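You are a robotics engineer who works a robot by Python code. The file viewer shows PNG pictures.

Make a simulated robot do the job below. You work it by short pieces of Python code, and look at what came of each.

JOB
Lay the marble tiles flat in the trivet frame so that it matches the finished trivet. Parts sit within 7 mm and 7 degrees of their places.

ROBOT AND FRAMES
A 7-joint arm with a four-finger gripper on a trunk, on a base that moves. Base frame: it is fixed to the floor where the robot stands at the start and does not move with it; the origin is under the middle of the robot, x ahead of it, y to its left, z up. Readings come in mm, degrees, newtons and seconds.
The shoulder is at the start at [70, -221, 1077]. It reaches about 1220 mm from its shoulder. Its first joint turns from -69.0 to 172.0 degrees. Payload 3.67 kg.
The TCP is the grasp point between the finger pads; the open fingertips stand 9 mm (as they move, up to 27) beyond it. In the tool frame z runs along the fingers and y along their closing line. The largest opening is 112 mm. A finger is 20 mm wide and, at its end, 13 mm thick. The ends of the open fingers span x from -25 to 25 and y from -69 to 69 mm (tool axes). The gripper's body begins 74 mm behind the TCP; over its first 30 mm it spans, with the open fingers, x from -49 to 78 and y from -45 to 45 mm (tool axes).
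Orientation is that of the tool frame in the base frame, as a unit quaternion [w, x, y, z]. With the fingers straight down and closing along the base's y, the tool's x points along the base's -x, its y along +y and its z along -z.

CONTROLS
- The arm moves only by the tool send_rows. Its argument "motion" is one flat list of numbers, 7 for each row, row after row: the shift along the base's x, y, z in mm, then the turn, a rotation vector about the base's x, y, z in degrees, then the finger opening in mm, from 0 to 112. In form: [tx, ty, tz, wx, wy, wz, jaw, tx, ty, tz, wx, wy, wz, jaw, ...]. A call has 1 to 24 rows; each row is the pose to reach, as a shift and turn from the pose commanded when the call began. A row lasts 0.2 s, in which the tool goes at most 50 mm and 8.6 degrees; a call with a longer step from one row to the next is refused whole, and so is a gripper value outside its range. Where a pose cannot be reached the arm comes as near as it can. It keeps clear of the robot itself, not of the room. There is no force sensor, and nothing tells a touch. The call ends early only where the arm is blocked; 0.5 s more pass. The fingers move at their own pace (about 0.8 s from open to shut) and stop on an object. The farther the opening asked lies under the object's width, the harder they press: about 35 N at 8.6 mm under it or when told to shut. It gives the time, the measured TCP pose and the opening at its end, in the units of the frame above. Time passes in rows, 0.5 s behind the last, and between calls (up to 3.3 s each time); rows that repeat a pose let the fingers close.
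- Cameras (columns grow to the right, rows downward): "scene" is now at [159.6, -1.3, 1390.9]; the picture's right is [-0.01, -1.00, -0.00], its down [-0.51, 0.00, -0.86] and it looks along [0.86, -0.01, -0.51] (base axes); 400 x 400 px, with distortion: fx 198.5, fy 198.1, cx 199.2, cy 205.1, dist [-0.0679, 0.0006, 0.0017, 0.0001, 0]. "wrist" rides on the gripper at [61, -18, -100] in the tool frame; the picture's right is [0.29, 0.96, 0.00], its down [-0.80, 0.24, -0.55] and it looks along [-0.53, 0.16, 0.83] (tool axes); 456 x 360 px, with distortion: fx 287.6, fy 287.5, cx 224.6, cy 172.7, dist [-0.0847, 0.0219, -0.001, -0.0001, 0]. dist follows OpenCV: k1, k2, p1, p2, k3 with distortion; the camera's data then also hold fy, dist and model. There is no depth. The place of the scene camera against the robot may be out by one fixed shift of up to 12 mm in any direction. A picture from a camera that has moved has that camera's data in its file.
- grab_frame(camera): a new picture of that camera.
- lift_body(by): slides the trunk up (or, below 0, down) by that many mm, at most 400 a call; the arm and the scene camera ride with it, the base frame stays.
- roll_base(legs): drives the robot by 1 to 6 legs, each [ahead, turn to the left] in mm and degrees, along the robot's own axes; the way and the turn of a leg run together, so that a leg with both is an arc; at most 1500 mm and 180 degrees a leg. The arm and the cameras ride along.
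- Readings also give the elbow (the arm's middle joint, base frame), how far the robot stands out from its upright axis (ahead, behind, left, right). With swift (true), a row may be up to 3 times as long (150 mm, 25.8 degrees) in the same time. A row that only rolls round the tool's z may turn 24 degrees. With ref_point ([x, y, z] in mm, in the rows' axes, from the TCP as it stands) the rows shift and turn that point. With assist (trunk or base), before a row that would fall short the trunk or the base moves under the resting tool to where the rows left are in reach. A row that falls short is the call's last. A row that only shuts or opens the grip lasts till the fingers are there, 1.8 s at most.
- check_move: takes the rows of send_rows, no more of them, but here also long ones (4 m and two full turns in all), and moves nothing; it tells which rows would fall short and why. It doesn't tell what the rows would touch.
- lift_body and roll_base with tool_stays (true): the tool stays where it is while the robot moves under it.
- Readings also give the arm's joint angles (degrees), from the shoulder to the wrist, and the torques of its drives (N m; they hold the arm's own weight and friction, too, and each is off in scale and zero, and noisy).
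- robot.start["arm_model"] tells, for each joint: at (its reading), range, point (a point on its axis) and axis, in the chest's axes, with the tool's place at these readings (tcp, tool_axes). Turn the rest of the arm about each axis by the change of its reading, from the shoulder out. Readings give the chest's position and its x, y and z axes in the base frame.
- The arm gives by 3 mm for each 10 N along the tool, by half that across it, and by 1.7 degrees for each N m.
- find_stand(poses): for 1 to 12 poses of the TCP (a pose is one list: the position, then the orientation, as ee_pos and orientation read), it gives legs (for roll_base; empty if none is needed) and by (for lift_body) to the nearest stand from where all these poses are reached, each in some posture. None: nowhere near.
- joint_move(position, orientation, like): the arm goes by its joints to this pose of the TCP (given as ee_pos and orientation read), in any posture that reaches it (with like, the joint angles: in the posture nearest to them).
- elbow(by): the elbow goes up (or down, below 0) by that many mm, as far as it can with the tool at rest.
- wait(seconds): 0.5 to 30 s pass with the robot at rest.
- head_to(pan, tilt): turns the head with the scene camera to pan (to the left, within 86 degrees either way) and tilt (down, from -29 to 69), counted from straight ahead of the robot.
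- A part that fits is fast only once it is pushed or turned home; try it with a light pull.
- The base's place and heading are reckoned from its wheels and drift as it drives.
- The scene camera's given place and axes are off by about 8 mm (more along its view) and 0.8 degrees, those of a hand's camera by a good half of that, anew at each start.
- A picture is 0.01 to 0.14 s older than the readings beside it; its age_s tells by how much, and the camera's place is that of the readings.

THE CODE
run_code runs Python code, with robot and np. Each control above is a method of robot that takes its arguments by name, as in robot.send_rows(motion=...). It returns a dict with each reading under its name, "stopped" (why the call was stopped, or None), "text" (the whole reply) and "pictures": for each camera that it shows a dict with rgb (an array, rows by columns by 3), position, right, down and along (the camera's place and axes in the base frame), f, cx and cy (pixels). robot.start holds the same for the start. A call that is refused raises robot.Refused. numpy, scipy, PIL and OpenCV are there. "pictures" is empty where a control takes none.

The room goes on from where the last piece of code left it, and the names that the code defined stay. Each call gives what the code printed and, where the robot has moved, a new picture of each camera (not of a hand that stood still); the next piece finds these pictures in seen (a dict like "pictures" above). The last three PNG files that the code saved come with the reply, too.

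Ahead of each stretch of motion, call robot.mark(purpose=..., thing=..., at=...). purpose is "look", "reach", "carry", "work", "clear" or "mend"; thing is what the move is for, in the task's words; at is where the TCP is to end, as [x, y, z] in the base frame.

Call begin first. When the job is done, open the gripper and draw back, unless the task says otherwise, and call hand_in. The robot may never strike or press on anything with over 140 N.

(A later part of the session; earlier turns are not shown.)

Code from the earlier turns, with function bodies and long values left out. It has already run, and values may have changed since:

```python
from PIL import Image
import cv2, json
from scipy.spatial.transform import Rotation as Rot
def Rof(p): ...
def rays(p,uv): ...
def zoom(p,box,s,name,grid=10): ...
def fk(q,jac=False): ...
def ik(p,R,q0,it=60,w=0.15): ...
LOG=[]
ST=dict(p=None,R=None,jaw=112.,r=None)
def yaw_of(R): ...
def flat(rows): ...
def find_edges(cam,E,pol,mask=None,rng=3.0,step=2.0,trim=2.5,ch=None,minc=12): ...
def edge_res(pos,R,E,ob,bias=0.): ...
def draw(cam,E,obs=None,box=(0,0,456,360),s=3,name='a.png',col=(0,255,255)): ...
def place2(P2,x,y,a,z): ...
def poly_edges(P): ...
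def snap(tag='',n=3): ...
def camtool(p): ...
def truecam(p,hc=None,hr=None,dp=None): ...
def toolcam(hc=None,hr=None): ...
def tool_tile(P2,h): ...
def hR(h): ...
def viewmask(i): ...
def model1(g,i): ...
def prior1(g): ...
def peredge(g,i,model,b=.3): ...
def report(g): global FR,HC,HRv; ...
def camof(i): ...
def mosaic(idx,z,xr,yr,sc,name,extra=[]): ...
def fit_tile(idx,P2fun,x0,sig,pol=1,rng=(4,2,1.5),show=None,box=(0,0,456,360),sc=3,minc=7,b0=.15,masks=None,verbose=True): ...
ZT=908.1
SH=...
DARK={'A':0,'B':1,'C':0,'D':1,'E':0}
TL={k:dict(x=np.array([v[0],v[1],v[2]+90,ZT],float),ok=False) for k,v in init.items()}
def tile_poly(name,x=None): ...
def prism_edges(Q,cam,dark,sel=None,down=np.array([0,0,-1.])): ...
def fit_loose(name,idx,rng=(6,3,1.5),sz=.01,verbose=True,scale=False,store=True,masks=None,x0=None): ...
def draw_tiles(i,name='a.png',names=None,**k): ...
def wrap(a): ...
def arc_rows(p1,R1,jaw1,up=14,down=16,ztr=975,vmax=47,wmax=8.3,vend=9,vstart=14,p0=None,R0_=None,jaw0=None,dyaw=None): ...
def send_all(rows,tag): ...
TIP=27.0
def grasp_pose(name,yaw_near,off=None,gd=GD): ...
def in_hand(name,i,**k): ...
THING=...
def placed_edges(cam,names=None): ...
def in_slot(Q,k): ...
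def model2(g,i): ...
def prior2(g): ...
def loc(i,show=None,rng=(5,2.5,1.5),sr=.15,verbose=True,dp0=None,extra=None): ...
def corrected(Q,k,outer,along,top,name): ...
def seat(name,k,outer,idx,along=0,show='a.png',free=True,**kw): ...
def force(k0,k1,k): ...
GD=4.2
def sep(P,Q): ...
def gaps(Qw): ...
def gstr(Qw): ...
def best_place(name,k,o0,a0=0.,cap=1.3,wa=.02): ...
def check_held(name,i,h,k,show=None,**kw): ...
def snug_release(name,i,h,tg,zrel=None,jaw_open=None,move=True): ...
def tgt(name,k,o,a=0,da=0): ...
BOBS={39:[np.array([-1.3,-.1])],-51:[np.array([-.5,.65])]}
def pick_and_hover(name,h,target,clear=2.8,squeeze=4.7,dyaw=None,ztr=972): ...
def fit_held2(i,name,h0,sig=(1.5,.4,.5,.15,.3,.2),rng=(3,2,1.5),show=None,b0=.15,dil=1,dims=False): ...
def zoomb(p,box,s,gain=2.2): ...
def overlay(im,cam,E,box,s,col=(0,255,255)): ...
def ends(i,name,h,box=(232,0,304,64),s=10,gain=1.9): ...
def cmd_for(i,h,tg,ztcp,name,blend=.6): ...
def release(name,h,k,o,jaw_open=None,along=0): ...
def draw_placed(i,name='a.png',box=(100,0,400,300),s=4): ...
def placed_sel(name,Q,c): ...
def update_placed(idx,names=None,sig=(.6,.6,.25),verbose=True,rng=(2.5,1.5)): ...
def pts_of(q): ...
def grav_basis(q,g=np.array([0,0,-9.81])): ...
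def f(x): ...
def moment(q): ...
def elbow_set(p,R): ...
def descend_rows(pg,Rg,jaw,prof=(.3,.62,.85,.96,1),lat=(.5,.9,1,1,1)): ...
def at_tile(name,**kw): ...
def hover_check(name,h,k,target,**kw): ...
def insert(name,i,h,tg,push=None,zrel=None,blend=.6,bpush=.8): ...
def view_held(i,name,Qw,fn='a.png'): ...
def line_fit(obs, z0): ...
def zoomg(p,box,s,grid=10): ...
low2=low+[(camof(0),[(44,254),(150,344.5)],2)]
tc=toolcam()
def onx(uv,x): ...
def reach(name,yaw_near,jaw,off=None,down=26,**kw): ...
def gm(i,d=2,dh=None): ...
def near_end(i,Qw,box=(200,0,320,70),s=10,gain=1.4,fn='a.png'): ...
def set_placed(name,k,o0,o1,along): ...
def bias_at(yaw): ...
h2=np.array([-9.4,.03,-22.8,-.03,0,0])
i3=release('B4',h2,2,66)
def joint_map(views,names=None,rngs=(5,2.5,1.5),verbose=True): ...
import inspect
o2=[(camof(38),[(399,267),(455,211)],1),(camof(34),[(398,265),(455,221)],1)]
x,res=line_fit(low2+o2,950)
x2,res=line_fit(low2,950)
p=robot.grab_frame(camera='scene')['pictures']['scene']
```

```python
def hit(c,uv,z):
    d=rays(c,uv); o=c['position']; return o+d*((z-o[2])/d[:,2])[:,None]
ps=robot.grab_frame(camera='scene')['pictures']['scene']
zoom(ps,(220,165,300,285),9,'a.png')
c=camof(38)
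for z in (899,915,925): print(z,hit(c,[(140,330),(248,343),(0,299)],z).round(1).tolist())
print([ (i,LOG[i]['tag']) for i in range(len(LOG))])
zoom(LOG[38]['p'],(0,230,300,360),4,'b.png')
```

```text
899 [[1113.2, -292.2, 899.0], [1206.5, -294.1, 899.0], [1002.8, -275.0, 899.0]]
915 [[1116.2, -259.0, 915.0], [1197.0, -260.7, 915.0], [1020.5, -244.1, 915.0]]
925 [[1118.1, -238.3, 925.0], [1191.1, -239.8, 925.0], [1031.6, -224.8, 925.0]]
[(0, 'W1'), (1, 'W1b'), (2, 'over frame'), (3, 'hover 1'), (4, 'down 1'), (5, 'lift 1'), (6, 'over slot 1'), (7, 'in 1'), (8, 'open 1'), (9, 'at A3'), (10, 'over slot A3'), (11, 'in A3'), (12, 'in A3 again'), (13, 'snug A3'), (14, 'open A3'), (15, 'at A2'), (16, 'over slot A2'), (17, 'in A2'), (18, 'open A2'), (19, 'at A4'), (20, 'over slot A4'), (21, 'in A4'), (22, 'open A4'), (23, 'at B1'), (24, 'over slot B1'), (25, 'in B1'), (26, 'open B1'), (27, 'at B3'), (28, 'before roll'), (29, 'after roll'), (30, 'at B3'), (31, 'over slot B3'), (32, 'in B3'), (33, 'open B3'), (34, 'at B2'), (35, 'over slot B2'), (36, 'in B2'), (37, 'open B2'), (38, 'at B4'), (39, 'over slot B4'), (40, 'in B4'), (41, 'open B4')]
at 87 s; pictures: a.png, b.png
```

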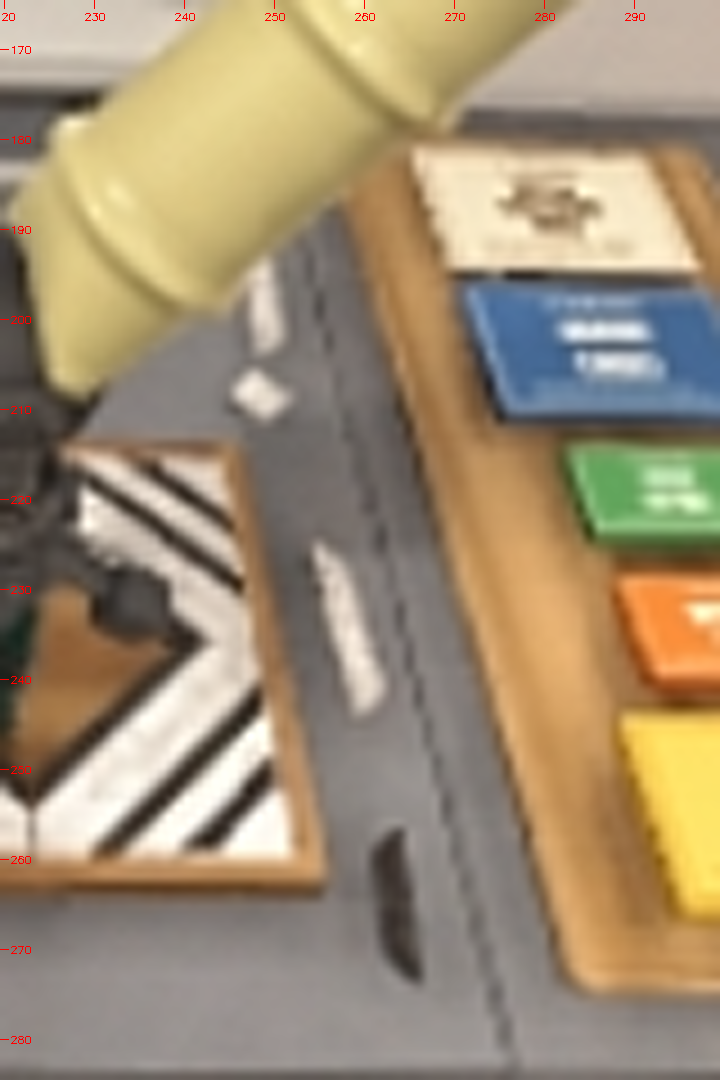

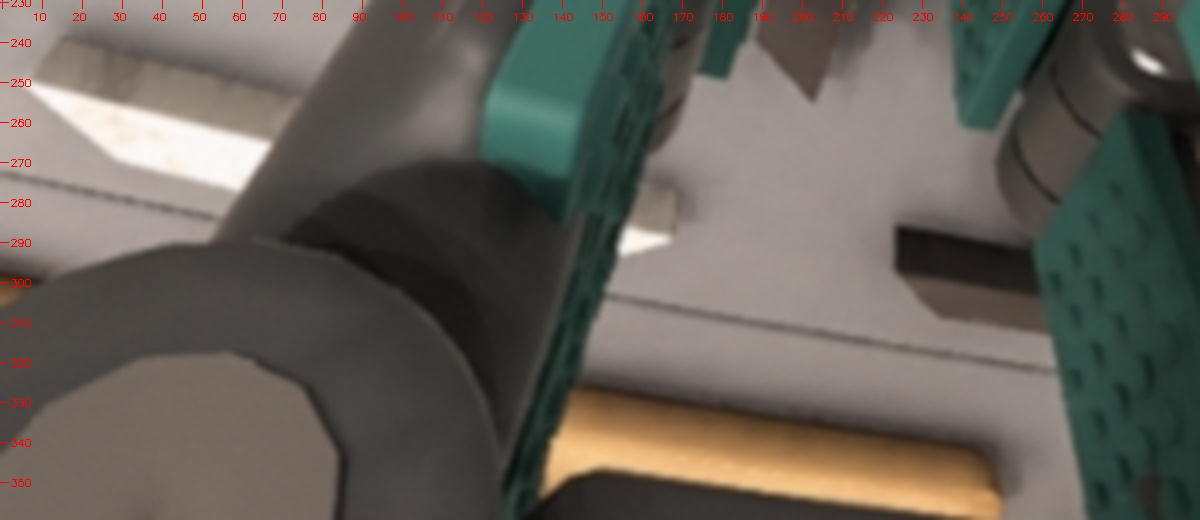

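```python
import types
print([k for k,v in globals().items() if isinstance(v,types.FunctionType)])
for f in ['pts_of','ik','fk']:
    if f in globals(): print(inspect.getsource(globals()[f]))
for i in (27,30,31,34,38,41): print(i,LOG[i]['tag'],LOG[i]['r']['joint angles'],moment(LOG[i]['r']['joint angles']).round(1),LOG[i]['r']['chest axes'][2],LOG[i]['r']['robot x, y, heading'])
```

```text
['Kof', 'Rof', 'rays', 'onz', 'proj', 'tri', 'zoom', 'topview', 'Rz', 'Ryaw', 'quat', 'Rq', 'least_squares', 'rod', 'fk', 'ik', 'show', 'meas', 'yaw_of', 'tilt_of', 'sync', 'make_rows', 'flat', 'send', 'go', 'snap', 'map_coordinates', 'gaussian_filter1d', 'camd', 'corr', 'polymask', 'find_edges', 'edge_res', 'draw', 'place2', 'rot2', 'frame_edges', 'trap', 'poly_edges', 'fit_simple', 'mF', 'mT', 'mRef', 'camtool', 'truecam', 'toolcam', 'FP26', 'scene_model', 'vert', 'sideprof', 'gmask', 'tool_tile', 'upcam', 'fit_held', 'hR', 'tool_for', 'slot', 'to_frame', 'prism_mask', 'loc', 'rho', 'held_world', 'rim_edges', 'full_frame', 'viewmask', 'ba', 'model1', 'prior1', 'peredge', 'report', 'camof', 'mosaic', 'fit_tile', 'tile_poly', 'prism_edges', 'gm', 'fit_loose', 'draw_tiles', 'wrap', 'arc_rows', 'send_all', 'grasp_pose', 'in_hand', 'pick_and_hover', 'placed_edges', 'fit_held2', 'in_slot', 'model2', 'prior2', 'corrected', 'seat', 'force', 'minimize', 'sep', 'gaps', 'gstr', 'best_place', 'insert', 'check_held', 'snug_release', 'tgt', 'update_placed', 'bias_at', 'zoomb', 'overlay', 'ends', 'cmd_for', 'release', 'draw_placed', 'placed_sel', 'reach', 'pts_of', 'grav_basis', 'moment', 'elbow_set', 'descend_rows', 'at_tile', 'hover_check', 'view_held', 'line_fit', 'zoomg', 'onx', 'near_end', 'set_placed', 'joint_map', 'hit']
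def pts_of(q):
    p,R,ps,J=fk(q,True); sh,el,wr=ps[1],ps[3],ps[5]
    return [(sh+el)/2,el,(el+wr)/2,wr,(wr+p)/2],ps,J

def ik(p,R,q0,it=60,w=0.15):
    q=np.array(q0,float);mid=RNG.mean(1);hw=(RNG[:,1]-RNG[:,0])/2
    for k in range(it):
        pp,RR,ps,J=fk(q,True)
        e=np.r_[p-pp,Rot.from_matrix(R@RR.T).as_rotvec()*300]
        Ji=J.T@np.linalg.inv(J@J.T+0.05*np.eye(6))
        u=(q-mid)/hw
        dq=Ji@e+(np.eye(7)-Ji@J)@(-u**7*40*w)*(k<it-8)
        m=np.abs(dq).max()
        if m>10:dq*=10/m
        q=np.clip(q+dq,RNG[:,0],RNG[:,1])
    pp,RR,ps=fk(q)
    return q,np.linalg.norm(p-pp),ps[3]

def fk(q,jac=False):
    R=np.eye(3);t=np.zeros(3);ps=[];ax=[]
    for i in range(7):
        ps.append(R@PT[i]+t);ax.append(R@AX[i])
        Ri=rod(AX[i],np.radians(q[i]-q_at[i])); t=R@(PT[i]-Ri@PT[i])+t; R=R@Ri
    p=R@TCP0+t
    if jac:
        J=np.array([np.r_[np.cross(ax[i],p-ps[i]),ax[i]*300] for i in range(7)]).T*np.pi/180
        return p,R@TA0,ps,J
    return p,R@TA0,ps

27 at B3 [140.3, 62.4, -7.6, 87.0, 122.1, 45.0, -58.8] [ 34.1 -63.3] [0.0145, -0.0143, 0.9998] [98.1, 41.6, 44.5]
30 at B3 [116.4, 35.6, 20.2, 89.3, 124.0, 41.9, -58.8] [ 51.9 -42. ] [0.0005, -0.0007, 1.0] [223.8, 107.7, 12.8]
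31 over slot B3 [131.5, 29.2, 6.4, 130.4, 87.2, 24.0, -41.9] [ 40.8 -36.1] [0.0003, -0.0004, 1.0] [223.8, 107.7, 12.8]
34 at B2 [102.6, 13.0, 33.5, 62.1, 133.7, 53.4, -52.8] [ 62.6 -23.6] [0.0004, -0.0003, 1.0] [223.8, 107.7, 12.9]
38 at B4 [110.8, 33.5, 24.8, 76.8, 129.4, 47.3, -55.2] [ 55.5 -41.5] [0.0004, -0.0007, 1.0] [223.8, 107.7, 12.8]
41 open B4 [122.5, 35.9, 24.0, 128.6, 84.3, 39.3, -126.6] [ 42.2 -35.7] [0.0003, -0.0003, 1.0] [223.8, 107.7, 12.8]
at 87 s; pictures: none, as the robot has not moved
```

```python
def to_chest(p,R):
    C=np.array(ST['r']['chest axes']).T; o=np.array(ST['r']['chest position']); return C.T@(p-o),C.T@R
q0=np.array(ST['r']['joint angles'])
print(fk(q0)[0],to_chest(ST['p'],ST['R'])[0])
for name,yw in [('C3',-9),('C2',-93),('C1',-4),('C4',-3),('D1',-17),('D3',-4),('D2',-31),('D4',-10),('E1',-7),('E2',-12),('E3',-49),('E4',-39)]:
    pg,Rg=grasp_pose(name,yw); pc,Rc=to_chest(pg,Rg)
    q,e,el=ik(pc,Rc,LOG[38]['r']['joint angles'],w=0.05)
    t=robot.check_move(motion=flat([(pg+[0,0,40],Rg,22),(pg,Rg,22)]))['text']
    print(name,pg.round(1),q.round(0),round(e,1),moment(q).round(1),t[:120])
```

```text
[ 541.42 -224.15 -392.05] [ 539.51 -226.01 -392.01]
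C3 [1080.  -213.5  930.7] [ 112.   53.   34.   88.  108.   53. -136.] 0.0 [ 46.8 -51.1] every row is in reach
C2 [1193.6  -73.4  930.7] [104.  33.  35.  68. 124.  54. -57.] 0.0 [ 58.  -40.4] every row is in reach
C1 [1082.7  139.   930.7] [ 104.   25.   44.   83.  112.   53. -118.] 0.0 [ 57.4 -28.9] every row is in reach
C4 [ 845.2 -194.3  930.7] [ 134.   56.    7.  123.   88.   41. -115.] 0.0 [ 34.8 -49.9] every row is in reach
D1 [1191.4  244.8  930.7] [  94.   11.   52.   52.  118.   64. -117.] 0.0 [ 64.1 -19.9] every row is in reach
D3 [1203.9 -224.1  930.7] [  98.   46.   48.   63.  114.   62. -154.] 0.0 [ 54.1 -50.1] every row is in reach
D2 [1127.8    2.5  930.7] [ 106.   33.   39.   80.  115.   53. -103.] 0.0 [ 56.2 -37.3] every row is in reach
D4 [ 702.3 -174.2  930.7] [138.  48.  -7. 140.  63.  32. -78.] 0.0 [ 31.1 -46.1] every row is in reach
E1 [1125.3   98.   930.7] [ 102.   27.   45.   77.  113.   55. -122.] 0.0 [ 58.3 -31.5] every row is in reach
E2 [1202.8   13.5  930.7] [  98.   30.   48.   64.  116.   60. -130.] 0.0 [ 60.  -36.1] every row is in reach
E3 [ 998.8 -189.9  930.7] [122.  50.  19. 102. 107.  44. -87.] 0.0 [ 43.8 -49. ] every row is in reach
E4 [704.6 119.3 930.7] [124.   7.  22. 134.  72.  23. -12.] 0.0 [ 43.  -19.1] every row is in reach
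at 87 s; pictures: scene, wrist
```

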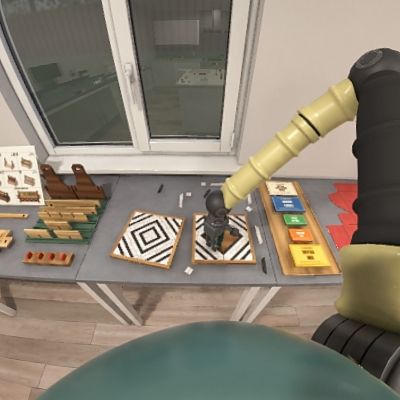

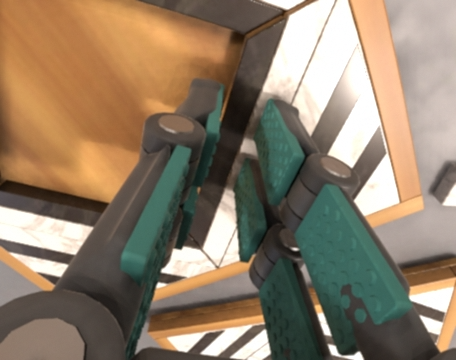

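```python
for i in range(len(LOG)):
    r=LOG[i]['r']; print(i,LOG[i]['tag'],moment(r['joint angles']).round(1),np.degrees(np.array(r['chest axes'][2][:2])).round(2))
```

```text
0 W1 [ 29.3 -30.9] [ 0.02 -0.01]
1 W1b [ 35.7 -35.5] [ 0.02 -0.01]
2 over frame [ 31.1 -49.1] [ 0.02 -0.01]
3 hover 1 [ 38.6 -56.1] [ 0.09 -0.09]
4 down 1 [ 39.3 -56.7] [ 0.05 -0.03]
5 lift 1 [ 38.7 -55.8] [ 0.08 -0.03]
6 over slot 1 [ 38.1 -42.4] [ 0.04 -0.02]
7 in 1 [ 38.1 -42.8] [ 0.03 -0.02]
8 open 1 [ 38.3 -42.6] [ 0.02 -0.02]
9 at A3 [ 52.  -46.9] [ 0.05 -0.02]
10 over slot A3 [ 34.9 -51.3] [ 0.04 -0.03]
11 in A3 [ 35.  -51.6] [ 0.02 -0.01]
12 in A3 again [ 35.  -51.6] [ 0.02 -0.01]
13 snug A3 [ 35.  -51.6] [ 0.02 -0.01]
14 open A3 [ 35.  -51.7] [ 0.02 -0.02]
15 at A2 [ 60.8 -34.1] [0.03 0.01]
16 over slot A2 [ 34.6 -45.7] [ 0.03 -0.01]
17 in A2 [ 34.8 -45.9] [ 0.04 -0.02]
18 open A2 [ 34.6 -46. ] [ 0.03 -0.02]
19 at A4 [ 28.7 -48.2] [ 0.02 -0.04]
20 over slot A4 [ 34.  -54.3] [ 0.05 -0.03]
21 in A4 [ 34.4 -54.2] [ 0.05 -0.03]
22 open A4 [ 34.4 -54.3] [ 0.03 -0.02]
23 at B1 [ 55.3 -44.3] [ 0.04 -0.02]
24 over slot B1 [ 32.7 -55. ] [ 0.03 -0.02]
25 in B1 [ 33.1 -55. ] [ 0.05 -0.02]
26 open B1 [ 33.1 -55. ] [ 0.04 -0.03]
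27 at B3 [ 34.1 -63.3] [ 0.83 -0.82]
28 before roll [ 49.5 -41.6] [ 0.03 -0.01]
29 after roll [ 49.5 -41.6] [ 0.02 -0.03]
30 at B3 [ 51.9 -42. ] [ 0.03 -0.04]
31 over slot B3 [ 40.8 -36.1] [ 0.02 -0.02]
32 in B3 [ 40.8 -36.1] [ 0.02 -0.02]
33 open B3 [ 40.8 -36.1] [ 0.02 -0.02]
34 at B2 [ 62.6 -23.6] [ 0.02 -0.02]
35 over slot B2 [ 45.6 -32.4] [ 0.01 -0.01]
36 in B2 [ 45.8 -32.7] [ 0.01 -0.02]
37 open B2 [ 45.8 -32.8] [ 0.02 -0.01]
38 at B4 [ 55.5 -41.5] [ 0.02 -0.04]
39 over slot B4 [ 42.  -35.9] [ 0.03 -0.03]
40 in B4 [ 42.1 -35.7] [ 0.02 -0.02]
41 open B4 [ 42.2 -35.7] [ 0.02 -0.02]
at 87 s; pictures: none, as the robot has not moved
```

```python
i,h=reach('C3',-9,22.5)
```

```text
[41] at C3 n=12 t=90.2 stop=None pos=[1082.1 -213.   931.5] err=[1.57 1.42 0.8 ] yaw=-8.60 rerr=[-0.23  0.02  0.17] jaw=22.9 q=[115.9, 48.0, 24.4, 87.9, 115.1, 47.7, -138.5]
  snap[42] means=[104, 125, 118] camtool=[1079.4  -213.63  930.88] err=[-1.13  0.79  0.18] yaw=-8.43 rerr=[-0.22 -0.01  0.35]
  lean [-0.01  0.04] moment [ 47.85 -49.75]
  expected [ -0.59  -0.29 -22.78  -0.35   0.     0.  ]
  held [ -0.38  -0.7  -22.23  -0.28   0.    -0.     0.     0.  ] d [ 0.21 -0.41  0.54  0.06  0.   -0.  ] n [176  46  65  24] res [-0.01, 0.0, 0.03, -0.08]
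at 90 s; pictures: scene, wrist, a.png
```

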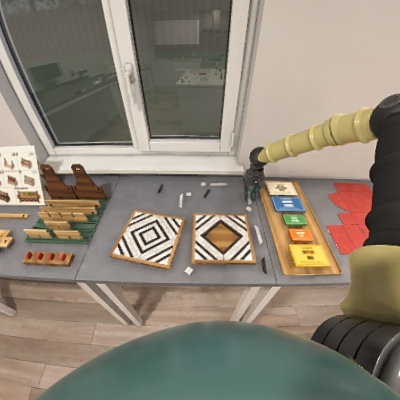

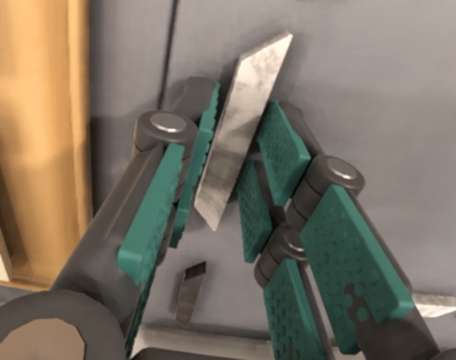

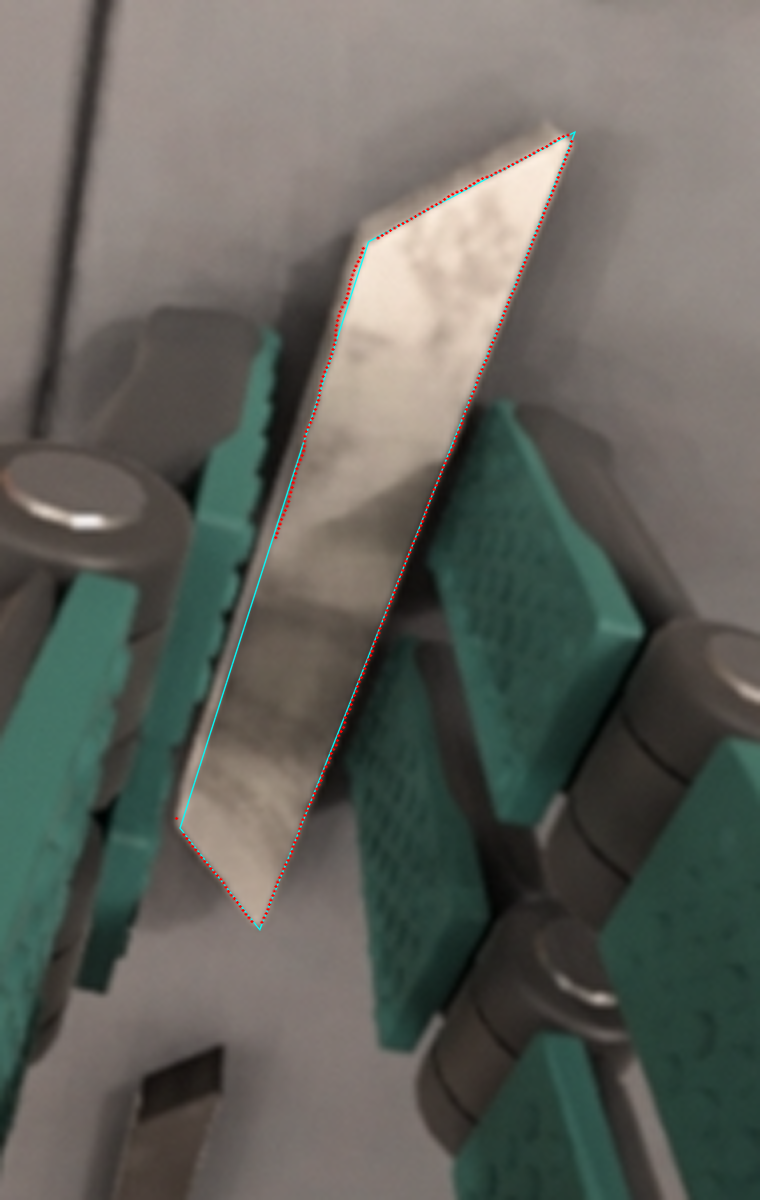

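```python
h=np.array([-.38,0.03,-22.5,0,0,0])
tg=best_place('C3',1,51.5,cap=2.0)
i,h2=hover_check('C3',h,1,tg)
```

```text
best C3 [51.07  0.12  0.08] {'B1': 2.66, 'B2': 2.56, 'B4': 2.58}
[42] over slot C3 n=12 t=93.1 stop=None pos=[880.7  -0.9 951.7] err=[0.52 1.49 1.53] yaw=-50.16 rerr=[-0.1   0.05  0.46] jaw=15.2 q=[127.1, 25.3, 13.9, 119.1, 106.4, 27.5, -56.9]
  snap[43] means=[115, 127, 114] camtool=[879.44  -1.34 951.67] err=[-0.73  1.06  1.5 ] yaw=-50.37 rerr=[-0.14  0.13  0.25]
  lean [-0.02  0.03] moment [ 45.73 -32.84]
  loc[43] dp=[ 0.32 -0.65 -0.28 -0.03 -0.07 -0.04  0.35] n=700 med=0.042 sd=[0.09 0.12 0.1  0.04] true-cmd=[-0.41  0.41  1.22] rot-cmd=[-0.17  0.06  0.21]
  held [  0.05   0.02 -22.34  -0.04  -0.08  -0.01  -0.     0.  ] d [ 0.43 -0.01  0.16 -0.04 -0.08 -0.01] n [102  46  25  15] res [-0.02, 0.04, -0.58, -0.0]
  A3 k0 outer 80.47 80.37 along 0.24 moved [ 0.08 -0.07 -0.05] n [[26, 0, 66, 2]]
  A2 k3 outer 80.09 79.87 along -0.08 moved [-0.11 -0.09 -0.03] n [[0, 0, 6]]
  A4 k1 outer 80.60 80.37 along 0.05 moved [ 0.16  0.13 -0.05] n [[74, 0, 53]]
  B1 k1 outer 66.31 65.50 along 0.94 moved [ 0.    0.   -0.03] n [[14]]
  B3 k3 outer 66.01 66.10 along 0.09 moved [-0.22 -0.18  0.07] n [[79, 84]]
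  B2 k0 outer 66.09 65.77 along 0.09 moved [-0.07  0.08 -0.04] n [[45, 45]]
  B4 k2 outer 66.05 66.09 along 0.41 moved [ 0.06 -0.08 -0.01] n [[5]]
[[51.2, -51.34, 12.67], [50.74, 51.76, 12.65], [36.31, 37.19, 12.69], [36.64, -36.91, 12.7]] {'B1': 2.95, 'B2': 2.56, 'B4': 2.4}
at 93 s; pictures: scene, wrist, a.png
```

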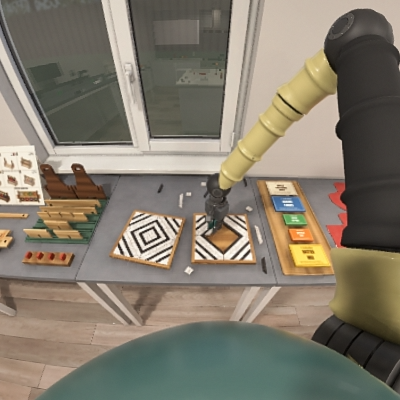

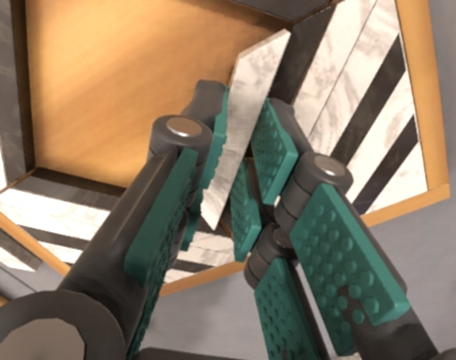

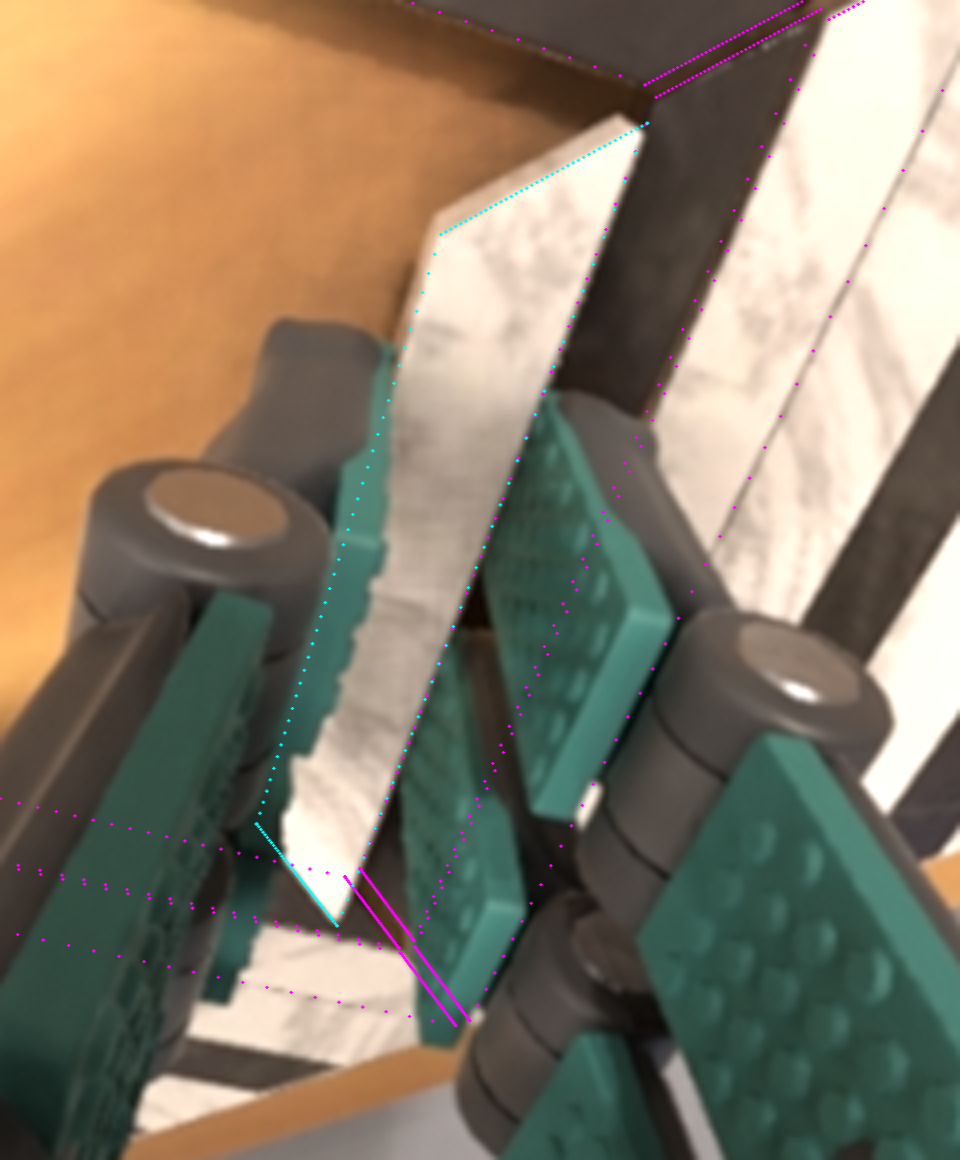

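```python
tg=tgt('C3',1,51.6,0.1)
i2=insert('C3',i,h2,tg,push=tgt('C3',1,54.6,0.1),blend=.4,bpush=.4)
h3,Qw=check_held('C3',i2,h2,1); view_held(i2,'C3',Qw)
```

```text
insert [[0.59, 0.16, -1.47], [0.59, 0.16, -3.47], [0.59, 0.16, -5.51], [2.91, 2.06, -5.51]]
[43] in C3 n=4 t=94.3 stop=None pos=[882.6   1.4 944.7] err=[-0.49  1.74  0.04] yaw=-50.67 rerr=[0.   0.   0.12] jaw=15.2 q=[126.3, 25.0, 14.1, 118.5, 106.3, 27.3, -56.4]
  snap[44] means=[125, 120, 133] camtool=[881.78   1.55 943.81] err=[-1.31  1.89 -0.85] yaw=-50.69 rerr=[-0.09  0.05  0.1 ]
  loc[44] dp=[-0.01 -0.87  1.32 -0.12  0.03 -0.09  0.35] n=698 med=0.044 sd=[0.09 0.11 0.1  0.04] true-cmd=[-1.32  1.02  0.47] rot-cmd=[-0.2   0.09  0.01]
  held [  0.05   0.05 -22.25  -0.01  -0.14  -0.02  -0.     0.  ] d [-0.    0.03  0.09  0.03 -0.06 -0.01] n [102  46  27  15] res [-0.03, 0.03, -0.65, 0.03]
[[54.08, -50.6, 6.45], [54.24, 52.5, 6.53], [39.72, 38.02, 6.56], [39.6, -36.08, 6.51]] {'B1': -0.56, 'B2': 3.34, 'B4': 2.62} tcp z 945.13
at 94 s; pictures: scene, wrist, a.png
```

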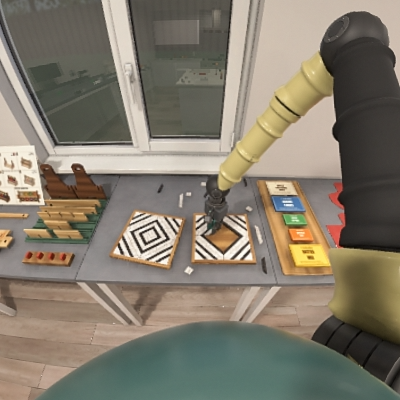

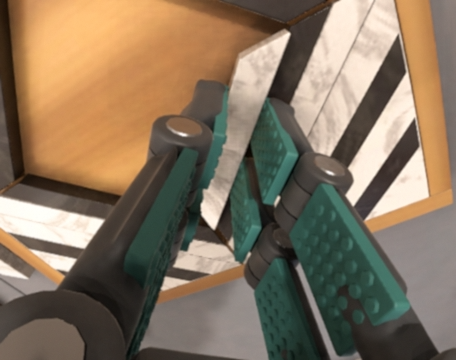

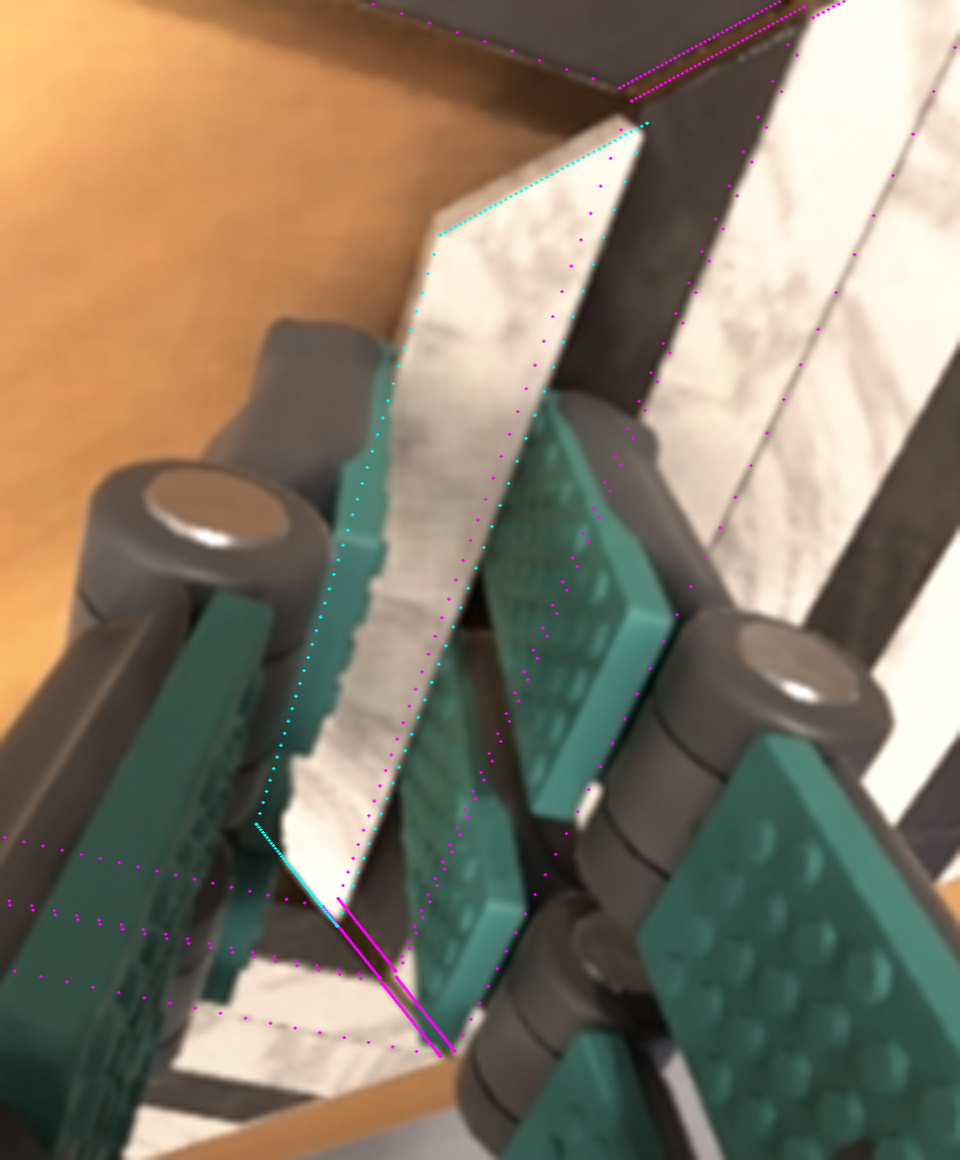

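```python
print(TIP,GD)
ps=robot.grab_frame(camera='scene')['pictures']['scene']
zoom(ps,(195,165,240,250),11,'a.png')
zoom(LOG[42]['p'],(100,230,456,360),3,'b.png')
```

```text
27.0 4.2
at 94 s; pictures: a.png, b.png
```

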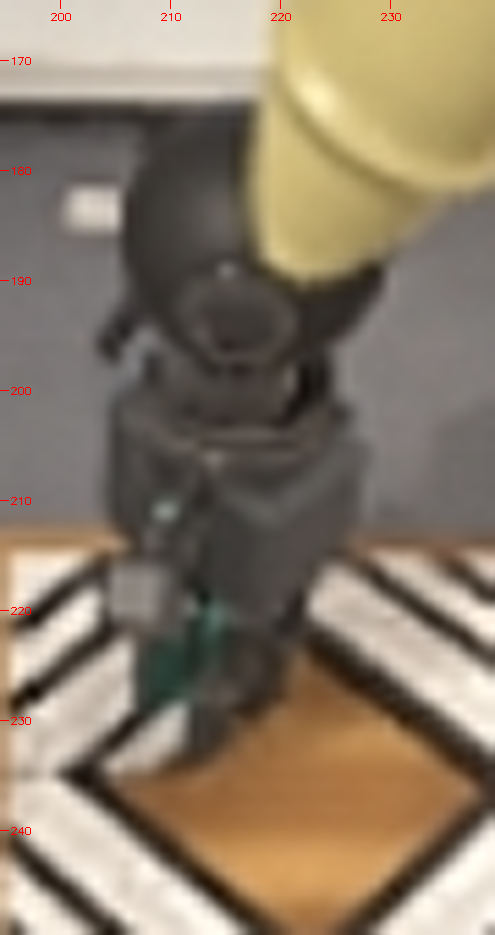

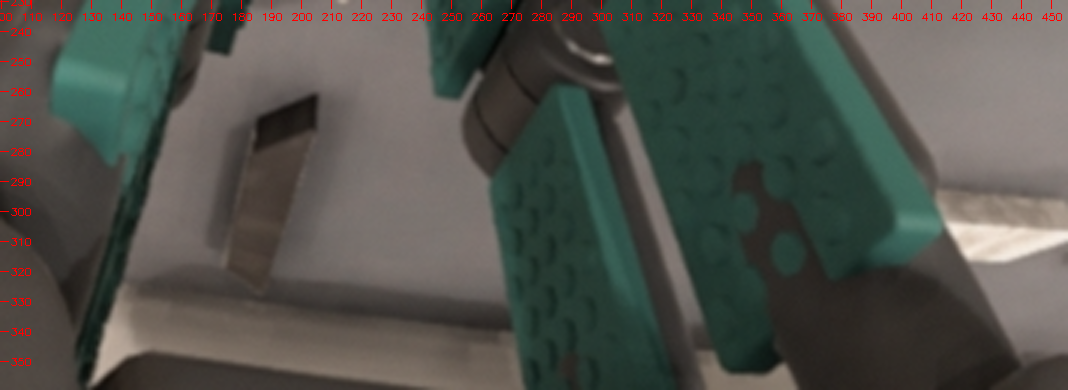

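```python
zoom(LOG[38]['p'],(0,60,228,360),4,'a.png'); zoom(LOG[38]['p'],(228,60,456,360),4,'b.png')
tc=toolcam() if not isinstance(tc,dict) else tc
print({k:v for k,v in tc.items() if k!='rgb'})
for x in (25,26,27):
    print(x,'knuckle cap',onx([(176,123),(338,166)],x).round(1).tolist(),'base cap',onx([(45,358),(84,350),(50,318)],x).round(1).tolist())
```

```text
{'position': array([ 58.07, -19.42, -88.26]), 'right': array([ 0.29,  0.96, -0.  ]), 'down': array([-0.79,  0.24, -0.56]), 'along': array([-0.54,  0.16,  0.83]), 'f': 287.6, 'cx': 224.6, 'cy': 172.7, 'fy': 287.5, 'dist': array([-0.08,  0.02, -0.  , -0.  ,  0.  ]), 'model': 'radial', 'age_s': 0.073}
25 knuckle cap [[25.0, -22.6, -19.6], [25.0, 24.7, -19.2]] base cap [[25.0, -27.6, -76.7], [25.0, -24.4, -75.4], [25.0, -28.9, -72.8]]
26 knuckle cap [[26.0, -22.5, -21.7], [26.0, 23.3, -21.3]] base cap [[26.0, -27.4, -77.0], [26.0, -24.2, -75.8], [26.0, -28.6, -73.3]]
27 knuckle cap [[27.0, -22.4, -23.8], [27.0, 22.0, -23.4]] base cap [[27.0, -27.1, -77.4], [27.0, -24.1, -76.2], [27.0, -28.3, -73.8]]
at 94 s; pictures: a.png, b.png
```

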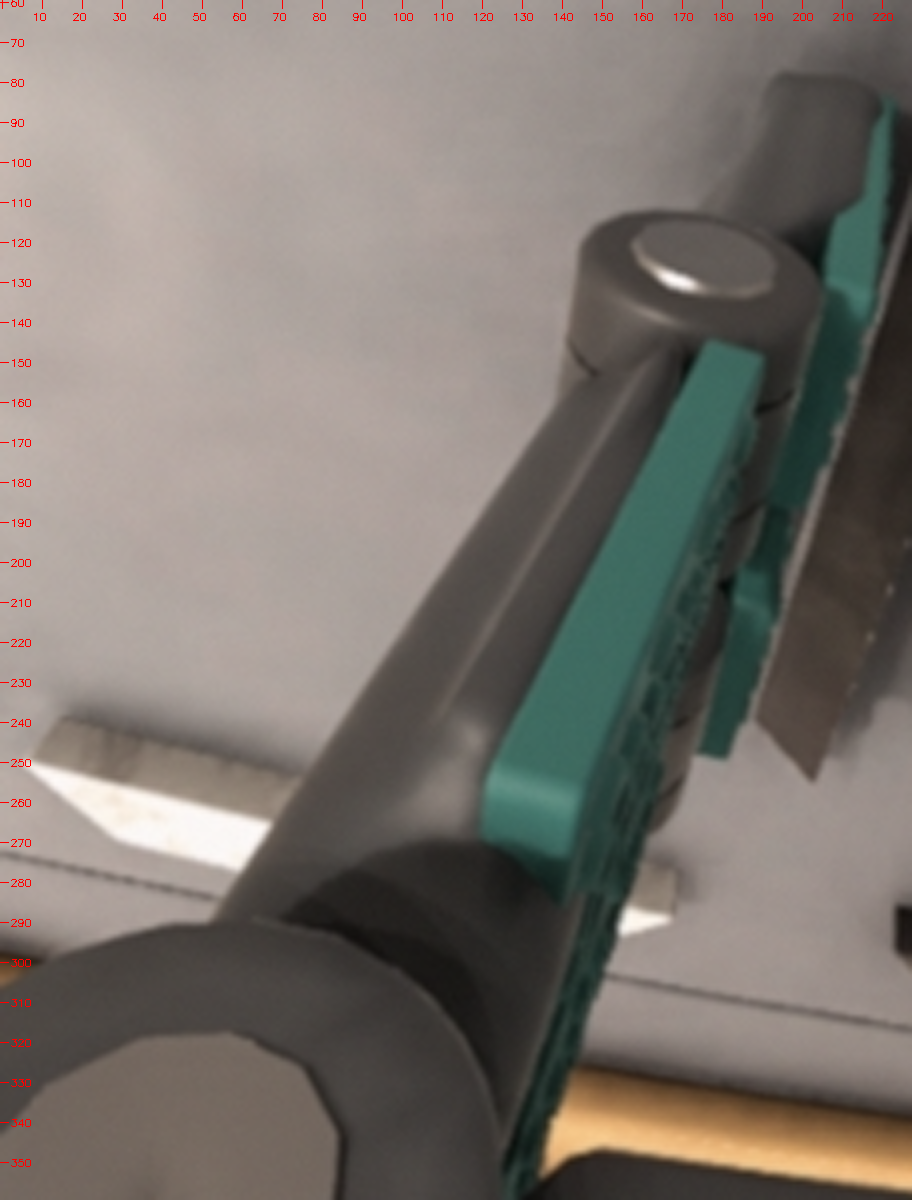

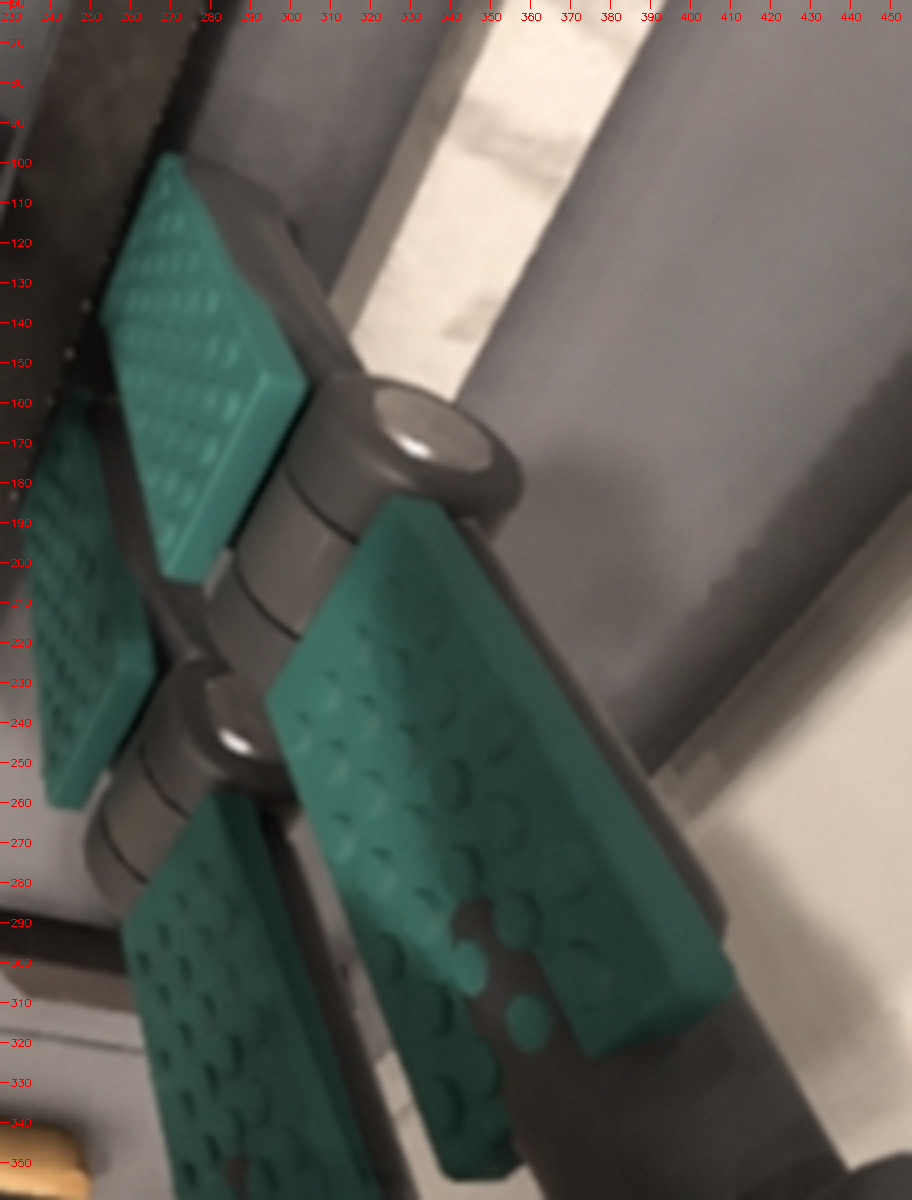

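```python
i3=release('C3',h2,1,54.3,jaw_open=21); update_placed([i3],['C3','B1']); draw_placed(i3)
```

```text
[44] open C3 n=1 t=95.1 stop=None pos=[882.7   1.2 945.6] err=[-0.39  1.54  0.94] yaw=-50.67 rerr=[0.   0.   0.12] jaw=20.9 q=[126.3, 25.1, 14.2, 118.4, 106.4, 27.4, -56.5]
  snap[45] means=[118, 114, 112] camtool=[883.04   1.9  945.49] err=[-0.04  2.24  0.83] yaw=-50.71 rerr=[0.07 0.29 0.08]
  loc[45] dp=[-0.66 -1.01  0.21 -0.14 -0.15 -0.05  0.34] n=680 med=0.045 sd=[0.09 0.11 0.11 0.04] true-cmd=[-0.71  1.23  1.04] rot-cmd=[-0.07  0.14  0.02]
  C3 k1 outer 53.10 54.19 along 0.52 moved [-0.19 -0.64 -0.49] n [[102, 26, 24, 12]]
at 95 s; pictures: scene, wrist, a.png
```

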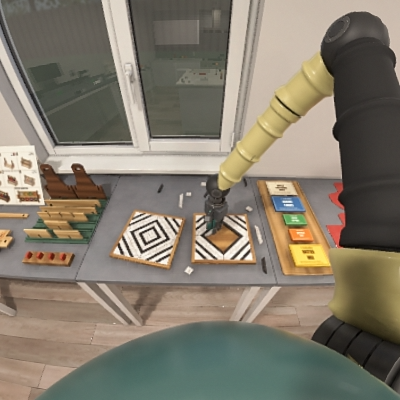

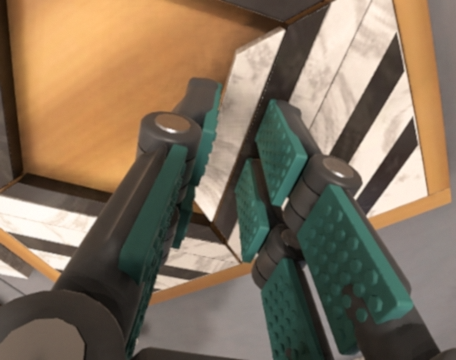

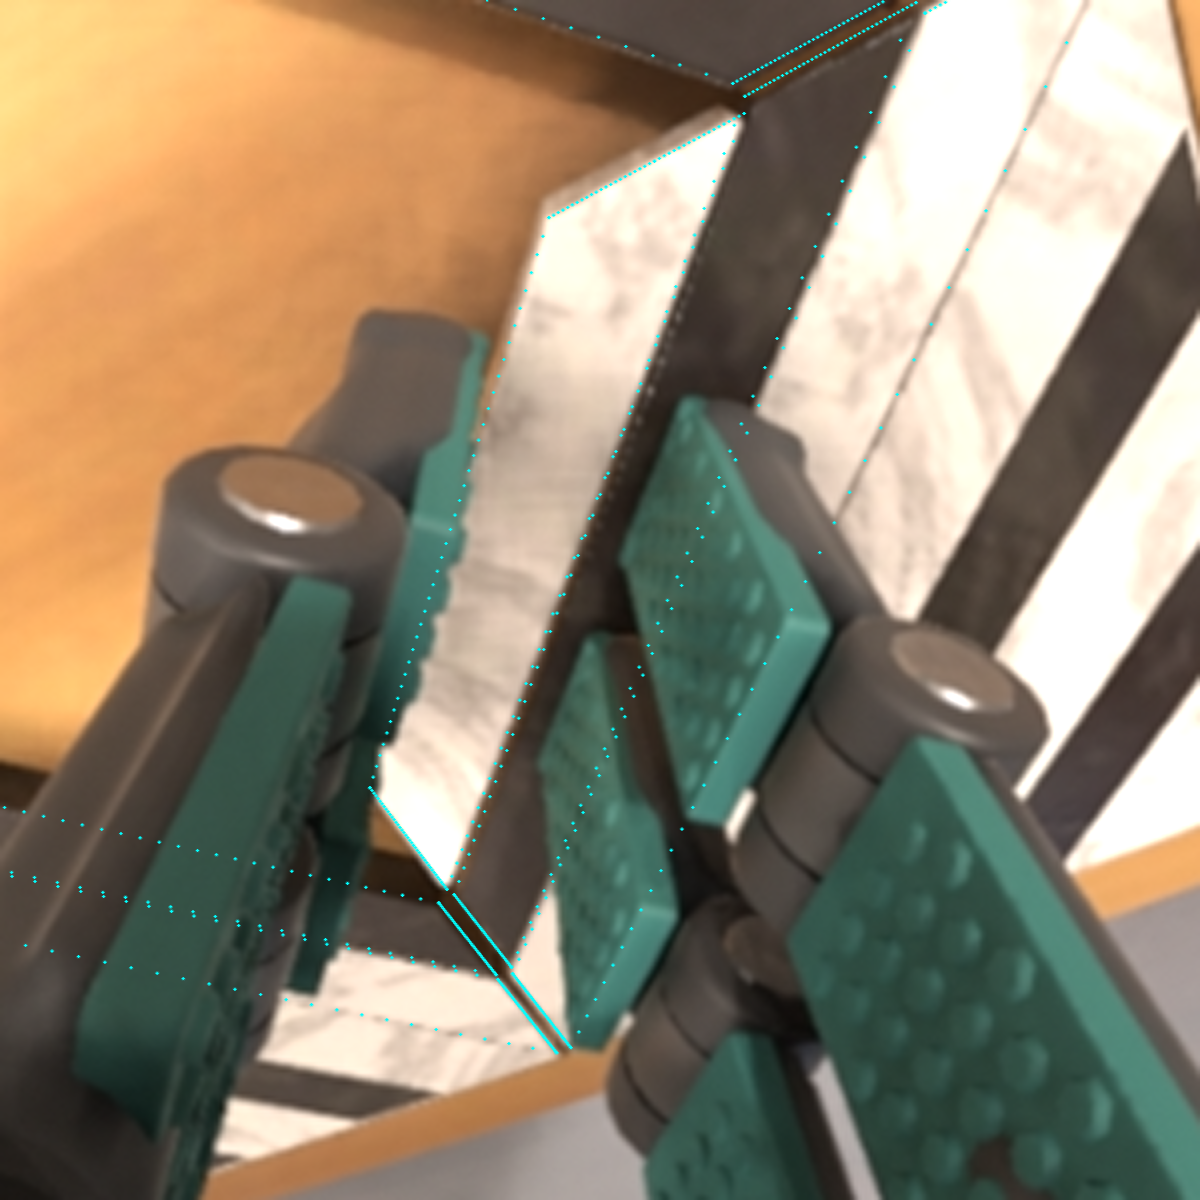

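```python
def lean_pose(name,yaw_near,lean,nvec,gd,off=0):
    p,R=grasp_pose(name,yaw_near,off=off,gd=gd)
    ax=np.cross([0,0,-1.],nvec(R)); Rl=Rot.from_rotvec(np.radians(lean)*ax).as_matrix()@R
    piv=np.r_[p[:2],ZT-2.5]; return piv+Rl@R.T@(p-piv),Rl
pg,Rg=lean_pose('C2',-93,8,lambda R:R[:,1],3.6)
print(pg,Rg.round(3),yaw_of(Rg))
pg=pg-bias_at(-93)*[1,1,0]; print(bias_at(-93))
rows=arc_rows(pg,Rg,21,down=30,vend=5,ztr=985)
rows2=[]
for p,R,j in rows:
    w=np.clip(1-np.linalg.norm((p-pg)[:2])/120,0,1); d=Rg[:,2]/Rg[2,2]
    rows2.append((p+np.r_[d[:2],0]*(p[2]-pg[2])*w,R,j))
def sill_clear(p,R,jaw):
    prof=[(27,jaw/2+10),(20,jaw/2+13),(-21.5,jaw/2+20.8),(-45,32.5),(-60,34),(-78,38),(-74,45),(-104,45)]
    best=99
    pts=[]
    for (z0,y0),(z1,y1) in zip(prof[:-1],prof[1:]):
        for u in np.linspace(0,1,8):
            zz=z0+(z1-z0)*u; yy=y0+(y1-y0)*u
            for sx in ((-27,27) if zz>-74 else (-49,78)):
                for sy in (-1,1): pts.append(p+R@np.array([sx,sy*yy,zz]))
    P=np.array(pts); dx=1233.8+.1*P[:,1]-P[:,0]; dz=np.maximum(np.maximum(946-P[:,2],P[:,2]-992),0); dy=np.maximum(-206-P[:,1],0)
    d=np.where((dz>0)|(dy>0),np.sqrt(np.maximum(dx,0)**2+dz**2+dy**2),dx); return d.min()
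for p,R,j in rows2: print(p.round(1),round(yaw_of(R),1),round(float(np.degrees(np.arccos(-R[2,2]))),1),round(sill_clear(p,R,j),1))
print(robot.check_move(motion=flat(rows2))['text'])
```

```text
[1189.97  -73.26  931.25] [[ 0.04  0.99  0.14]
 [ 1.   -0.04 -0.01]
 [-0.    0.14 -0.99]] -92.48543805333134
[-0.5  0.9  0.7]
[886.2  -1.1 965.2] -51.2 0.1 284.7
[924.3 -10.2 979.3] -56.4 1.1 251.1
[967.4 -20.6 985. ] -62.2 2.2 213.2
[1010.7  -31.   987.5] -68.1 3.3 176.3
[1054.1  -41.4  987.8] -74.0 4.5 139.2
[1096.   -51.8  986.1] -79.9 5.6 98.4
[1136.7  -62.   981.6] -85.7 6.7 58.8
[1176.2  -71.8  971.1] -91.3 7.8 20.4
[1187.8  -74.1  949.9] -92.5 8.0 8.9
[1189.6  -74.1  937.4] -92.5 8.0 7.2
[1190.5  -74.2  931.2] -92.5 8.0 6.3
every row is in reach
at 95 s; pictures: scene, wrist
```

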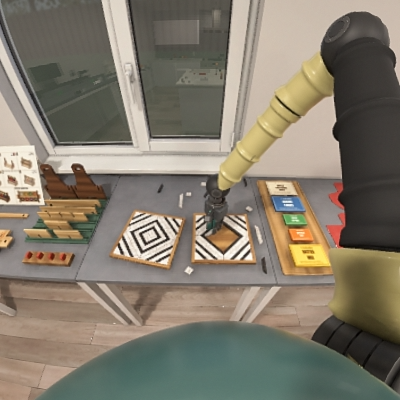

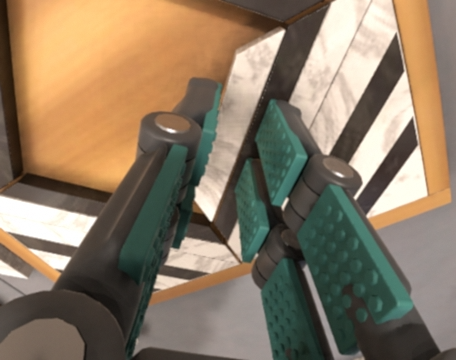

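```python
rows=arc_rows(pg,Rg,21,down=34,vend=2.5,ztr=985)
rows2=[]
for p,R,j in rows:
    w=np.clip(1-np.linalg.norm((p-pg)[:2])/120,0,1); d=Rg[:,2]/Rg[2,2]
    rows2.append((p+np.r_[d[:2],0]*(p[2]-pg[2])*w,R,j))
for p,R,j in rows2[-6:]: print(p.round(1),round(sill_clear(p,R,j),1))
robot.mark(purpose="reach",thing=THING['C'],at=[float(v) for v in pg])
r=send_all(rows2,'at C2')
i=snap('at C2'); ca_=np.array(ST['r']['chest axes']); print('  lean',np.degrees(ca_[:2,2]),'moment',moment(ST['r']['joint angles']))
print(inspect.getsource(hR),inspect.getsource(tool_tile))
pt,Rt=camtool(LOG[i]['p']); Q=place2(SH['C'],*TL['C2']['x'])
draw(camof(i),poly_edges(Q),None,(130,0,456,300),3,'a.png')
```

```text
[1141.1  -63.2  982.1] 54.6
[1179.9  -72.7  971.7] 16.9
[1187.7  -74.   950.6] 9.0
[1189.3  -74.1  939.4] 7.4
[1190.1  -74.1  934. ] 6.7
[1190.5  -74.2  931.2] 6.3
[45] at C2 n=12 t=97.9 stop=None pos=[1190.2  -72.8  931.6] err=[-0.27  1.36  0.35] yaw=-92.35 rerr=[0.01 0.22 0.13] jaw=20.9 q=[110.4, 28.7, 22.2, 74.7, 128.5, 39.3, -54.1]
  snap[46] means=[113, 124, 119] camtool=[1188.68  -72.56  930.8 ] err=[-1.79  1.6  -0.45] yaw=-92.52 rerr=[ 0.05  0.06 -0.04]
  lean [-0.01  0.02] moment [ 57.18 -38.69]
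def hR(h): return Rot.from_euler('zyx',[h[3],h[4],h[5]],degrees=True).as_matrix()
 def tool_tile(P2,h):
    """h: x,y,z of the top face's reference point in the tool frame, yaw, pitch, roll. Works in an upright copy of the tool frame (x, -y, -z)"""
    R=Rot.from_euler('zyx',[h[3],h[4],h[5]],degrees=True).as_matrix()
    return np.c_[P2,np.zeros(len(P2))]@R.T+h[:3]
at 98 s; pictures: scene, wrist, a.png
```

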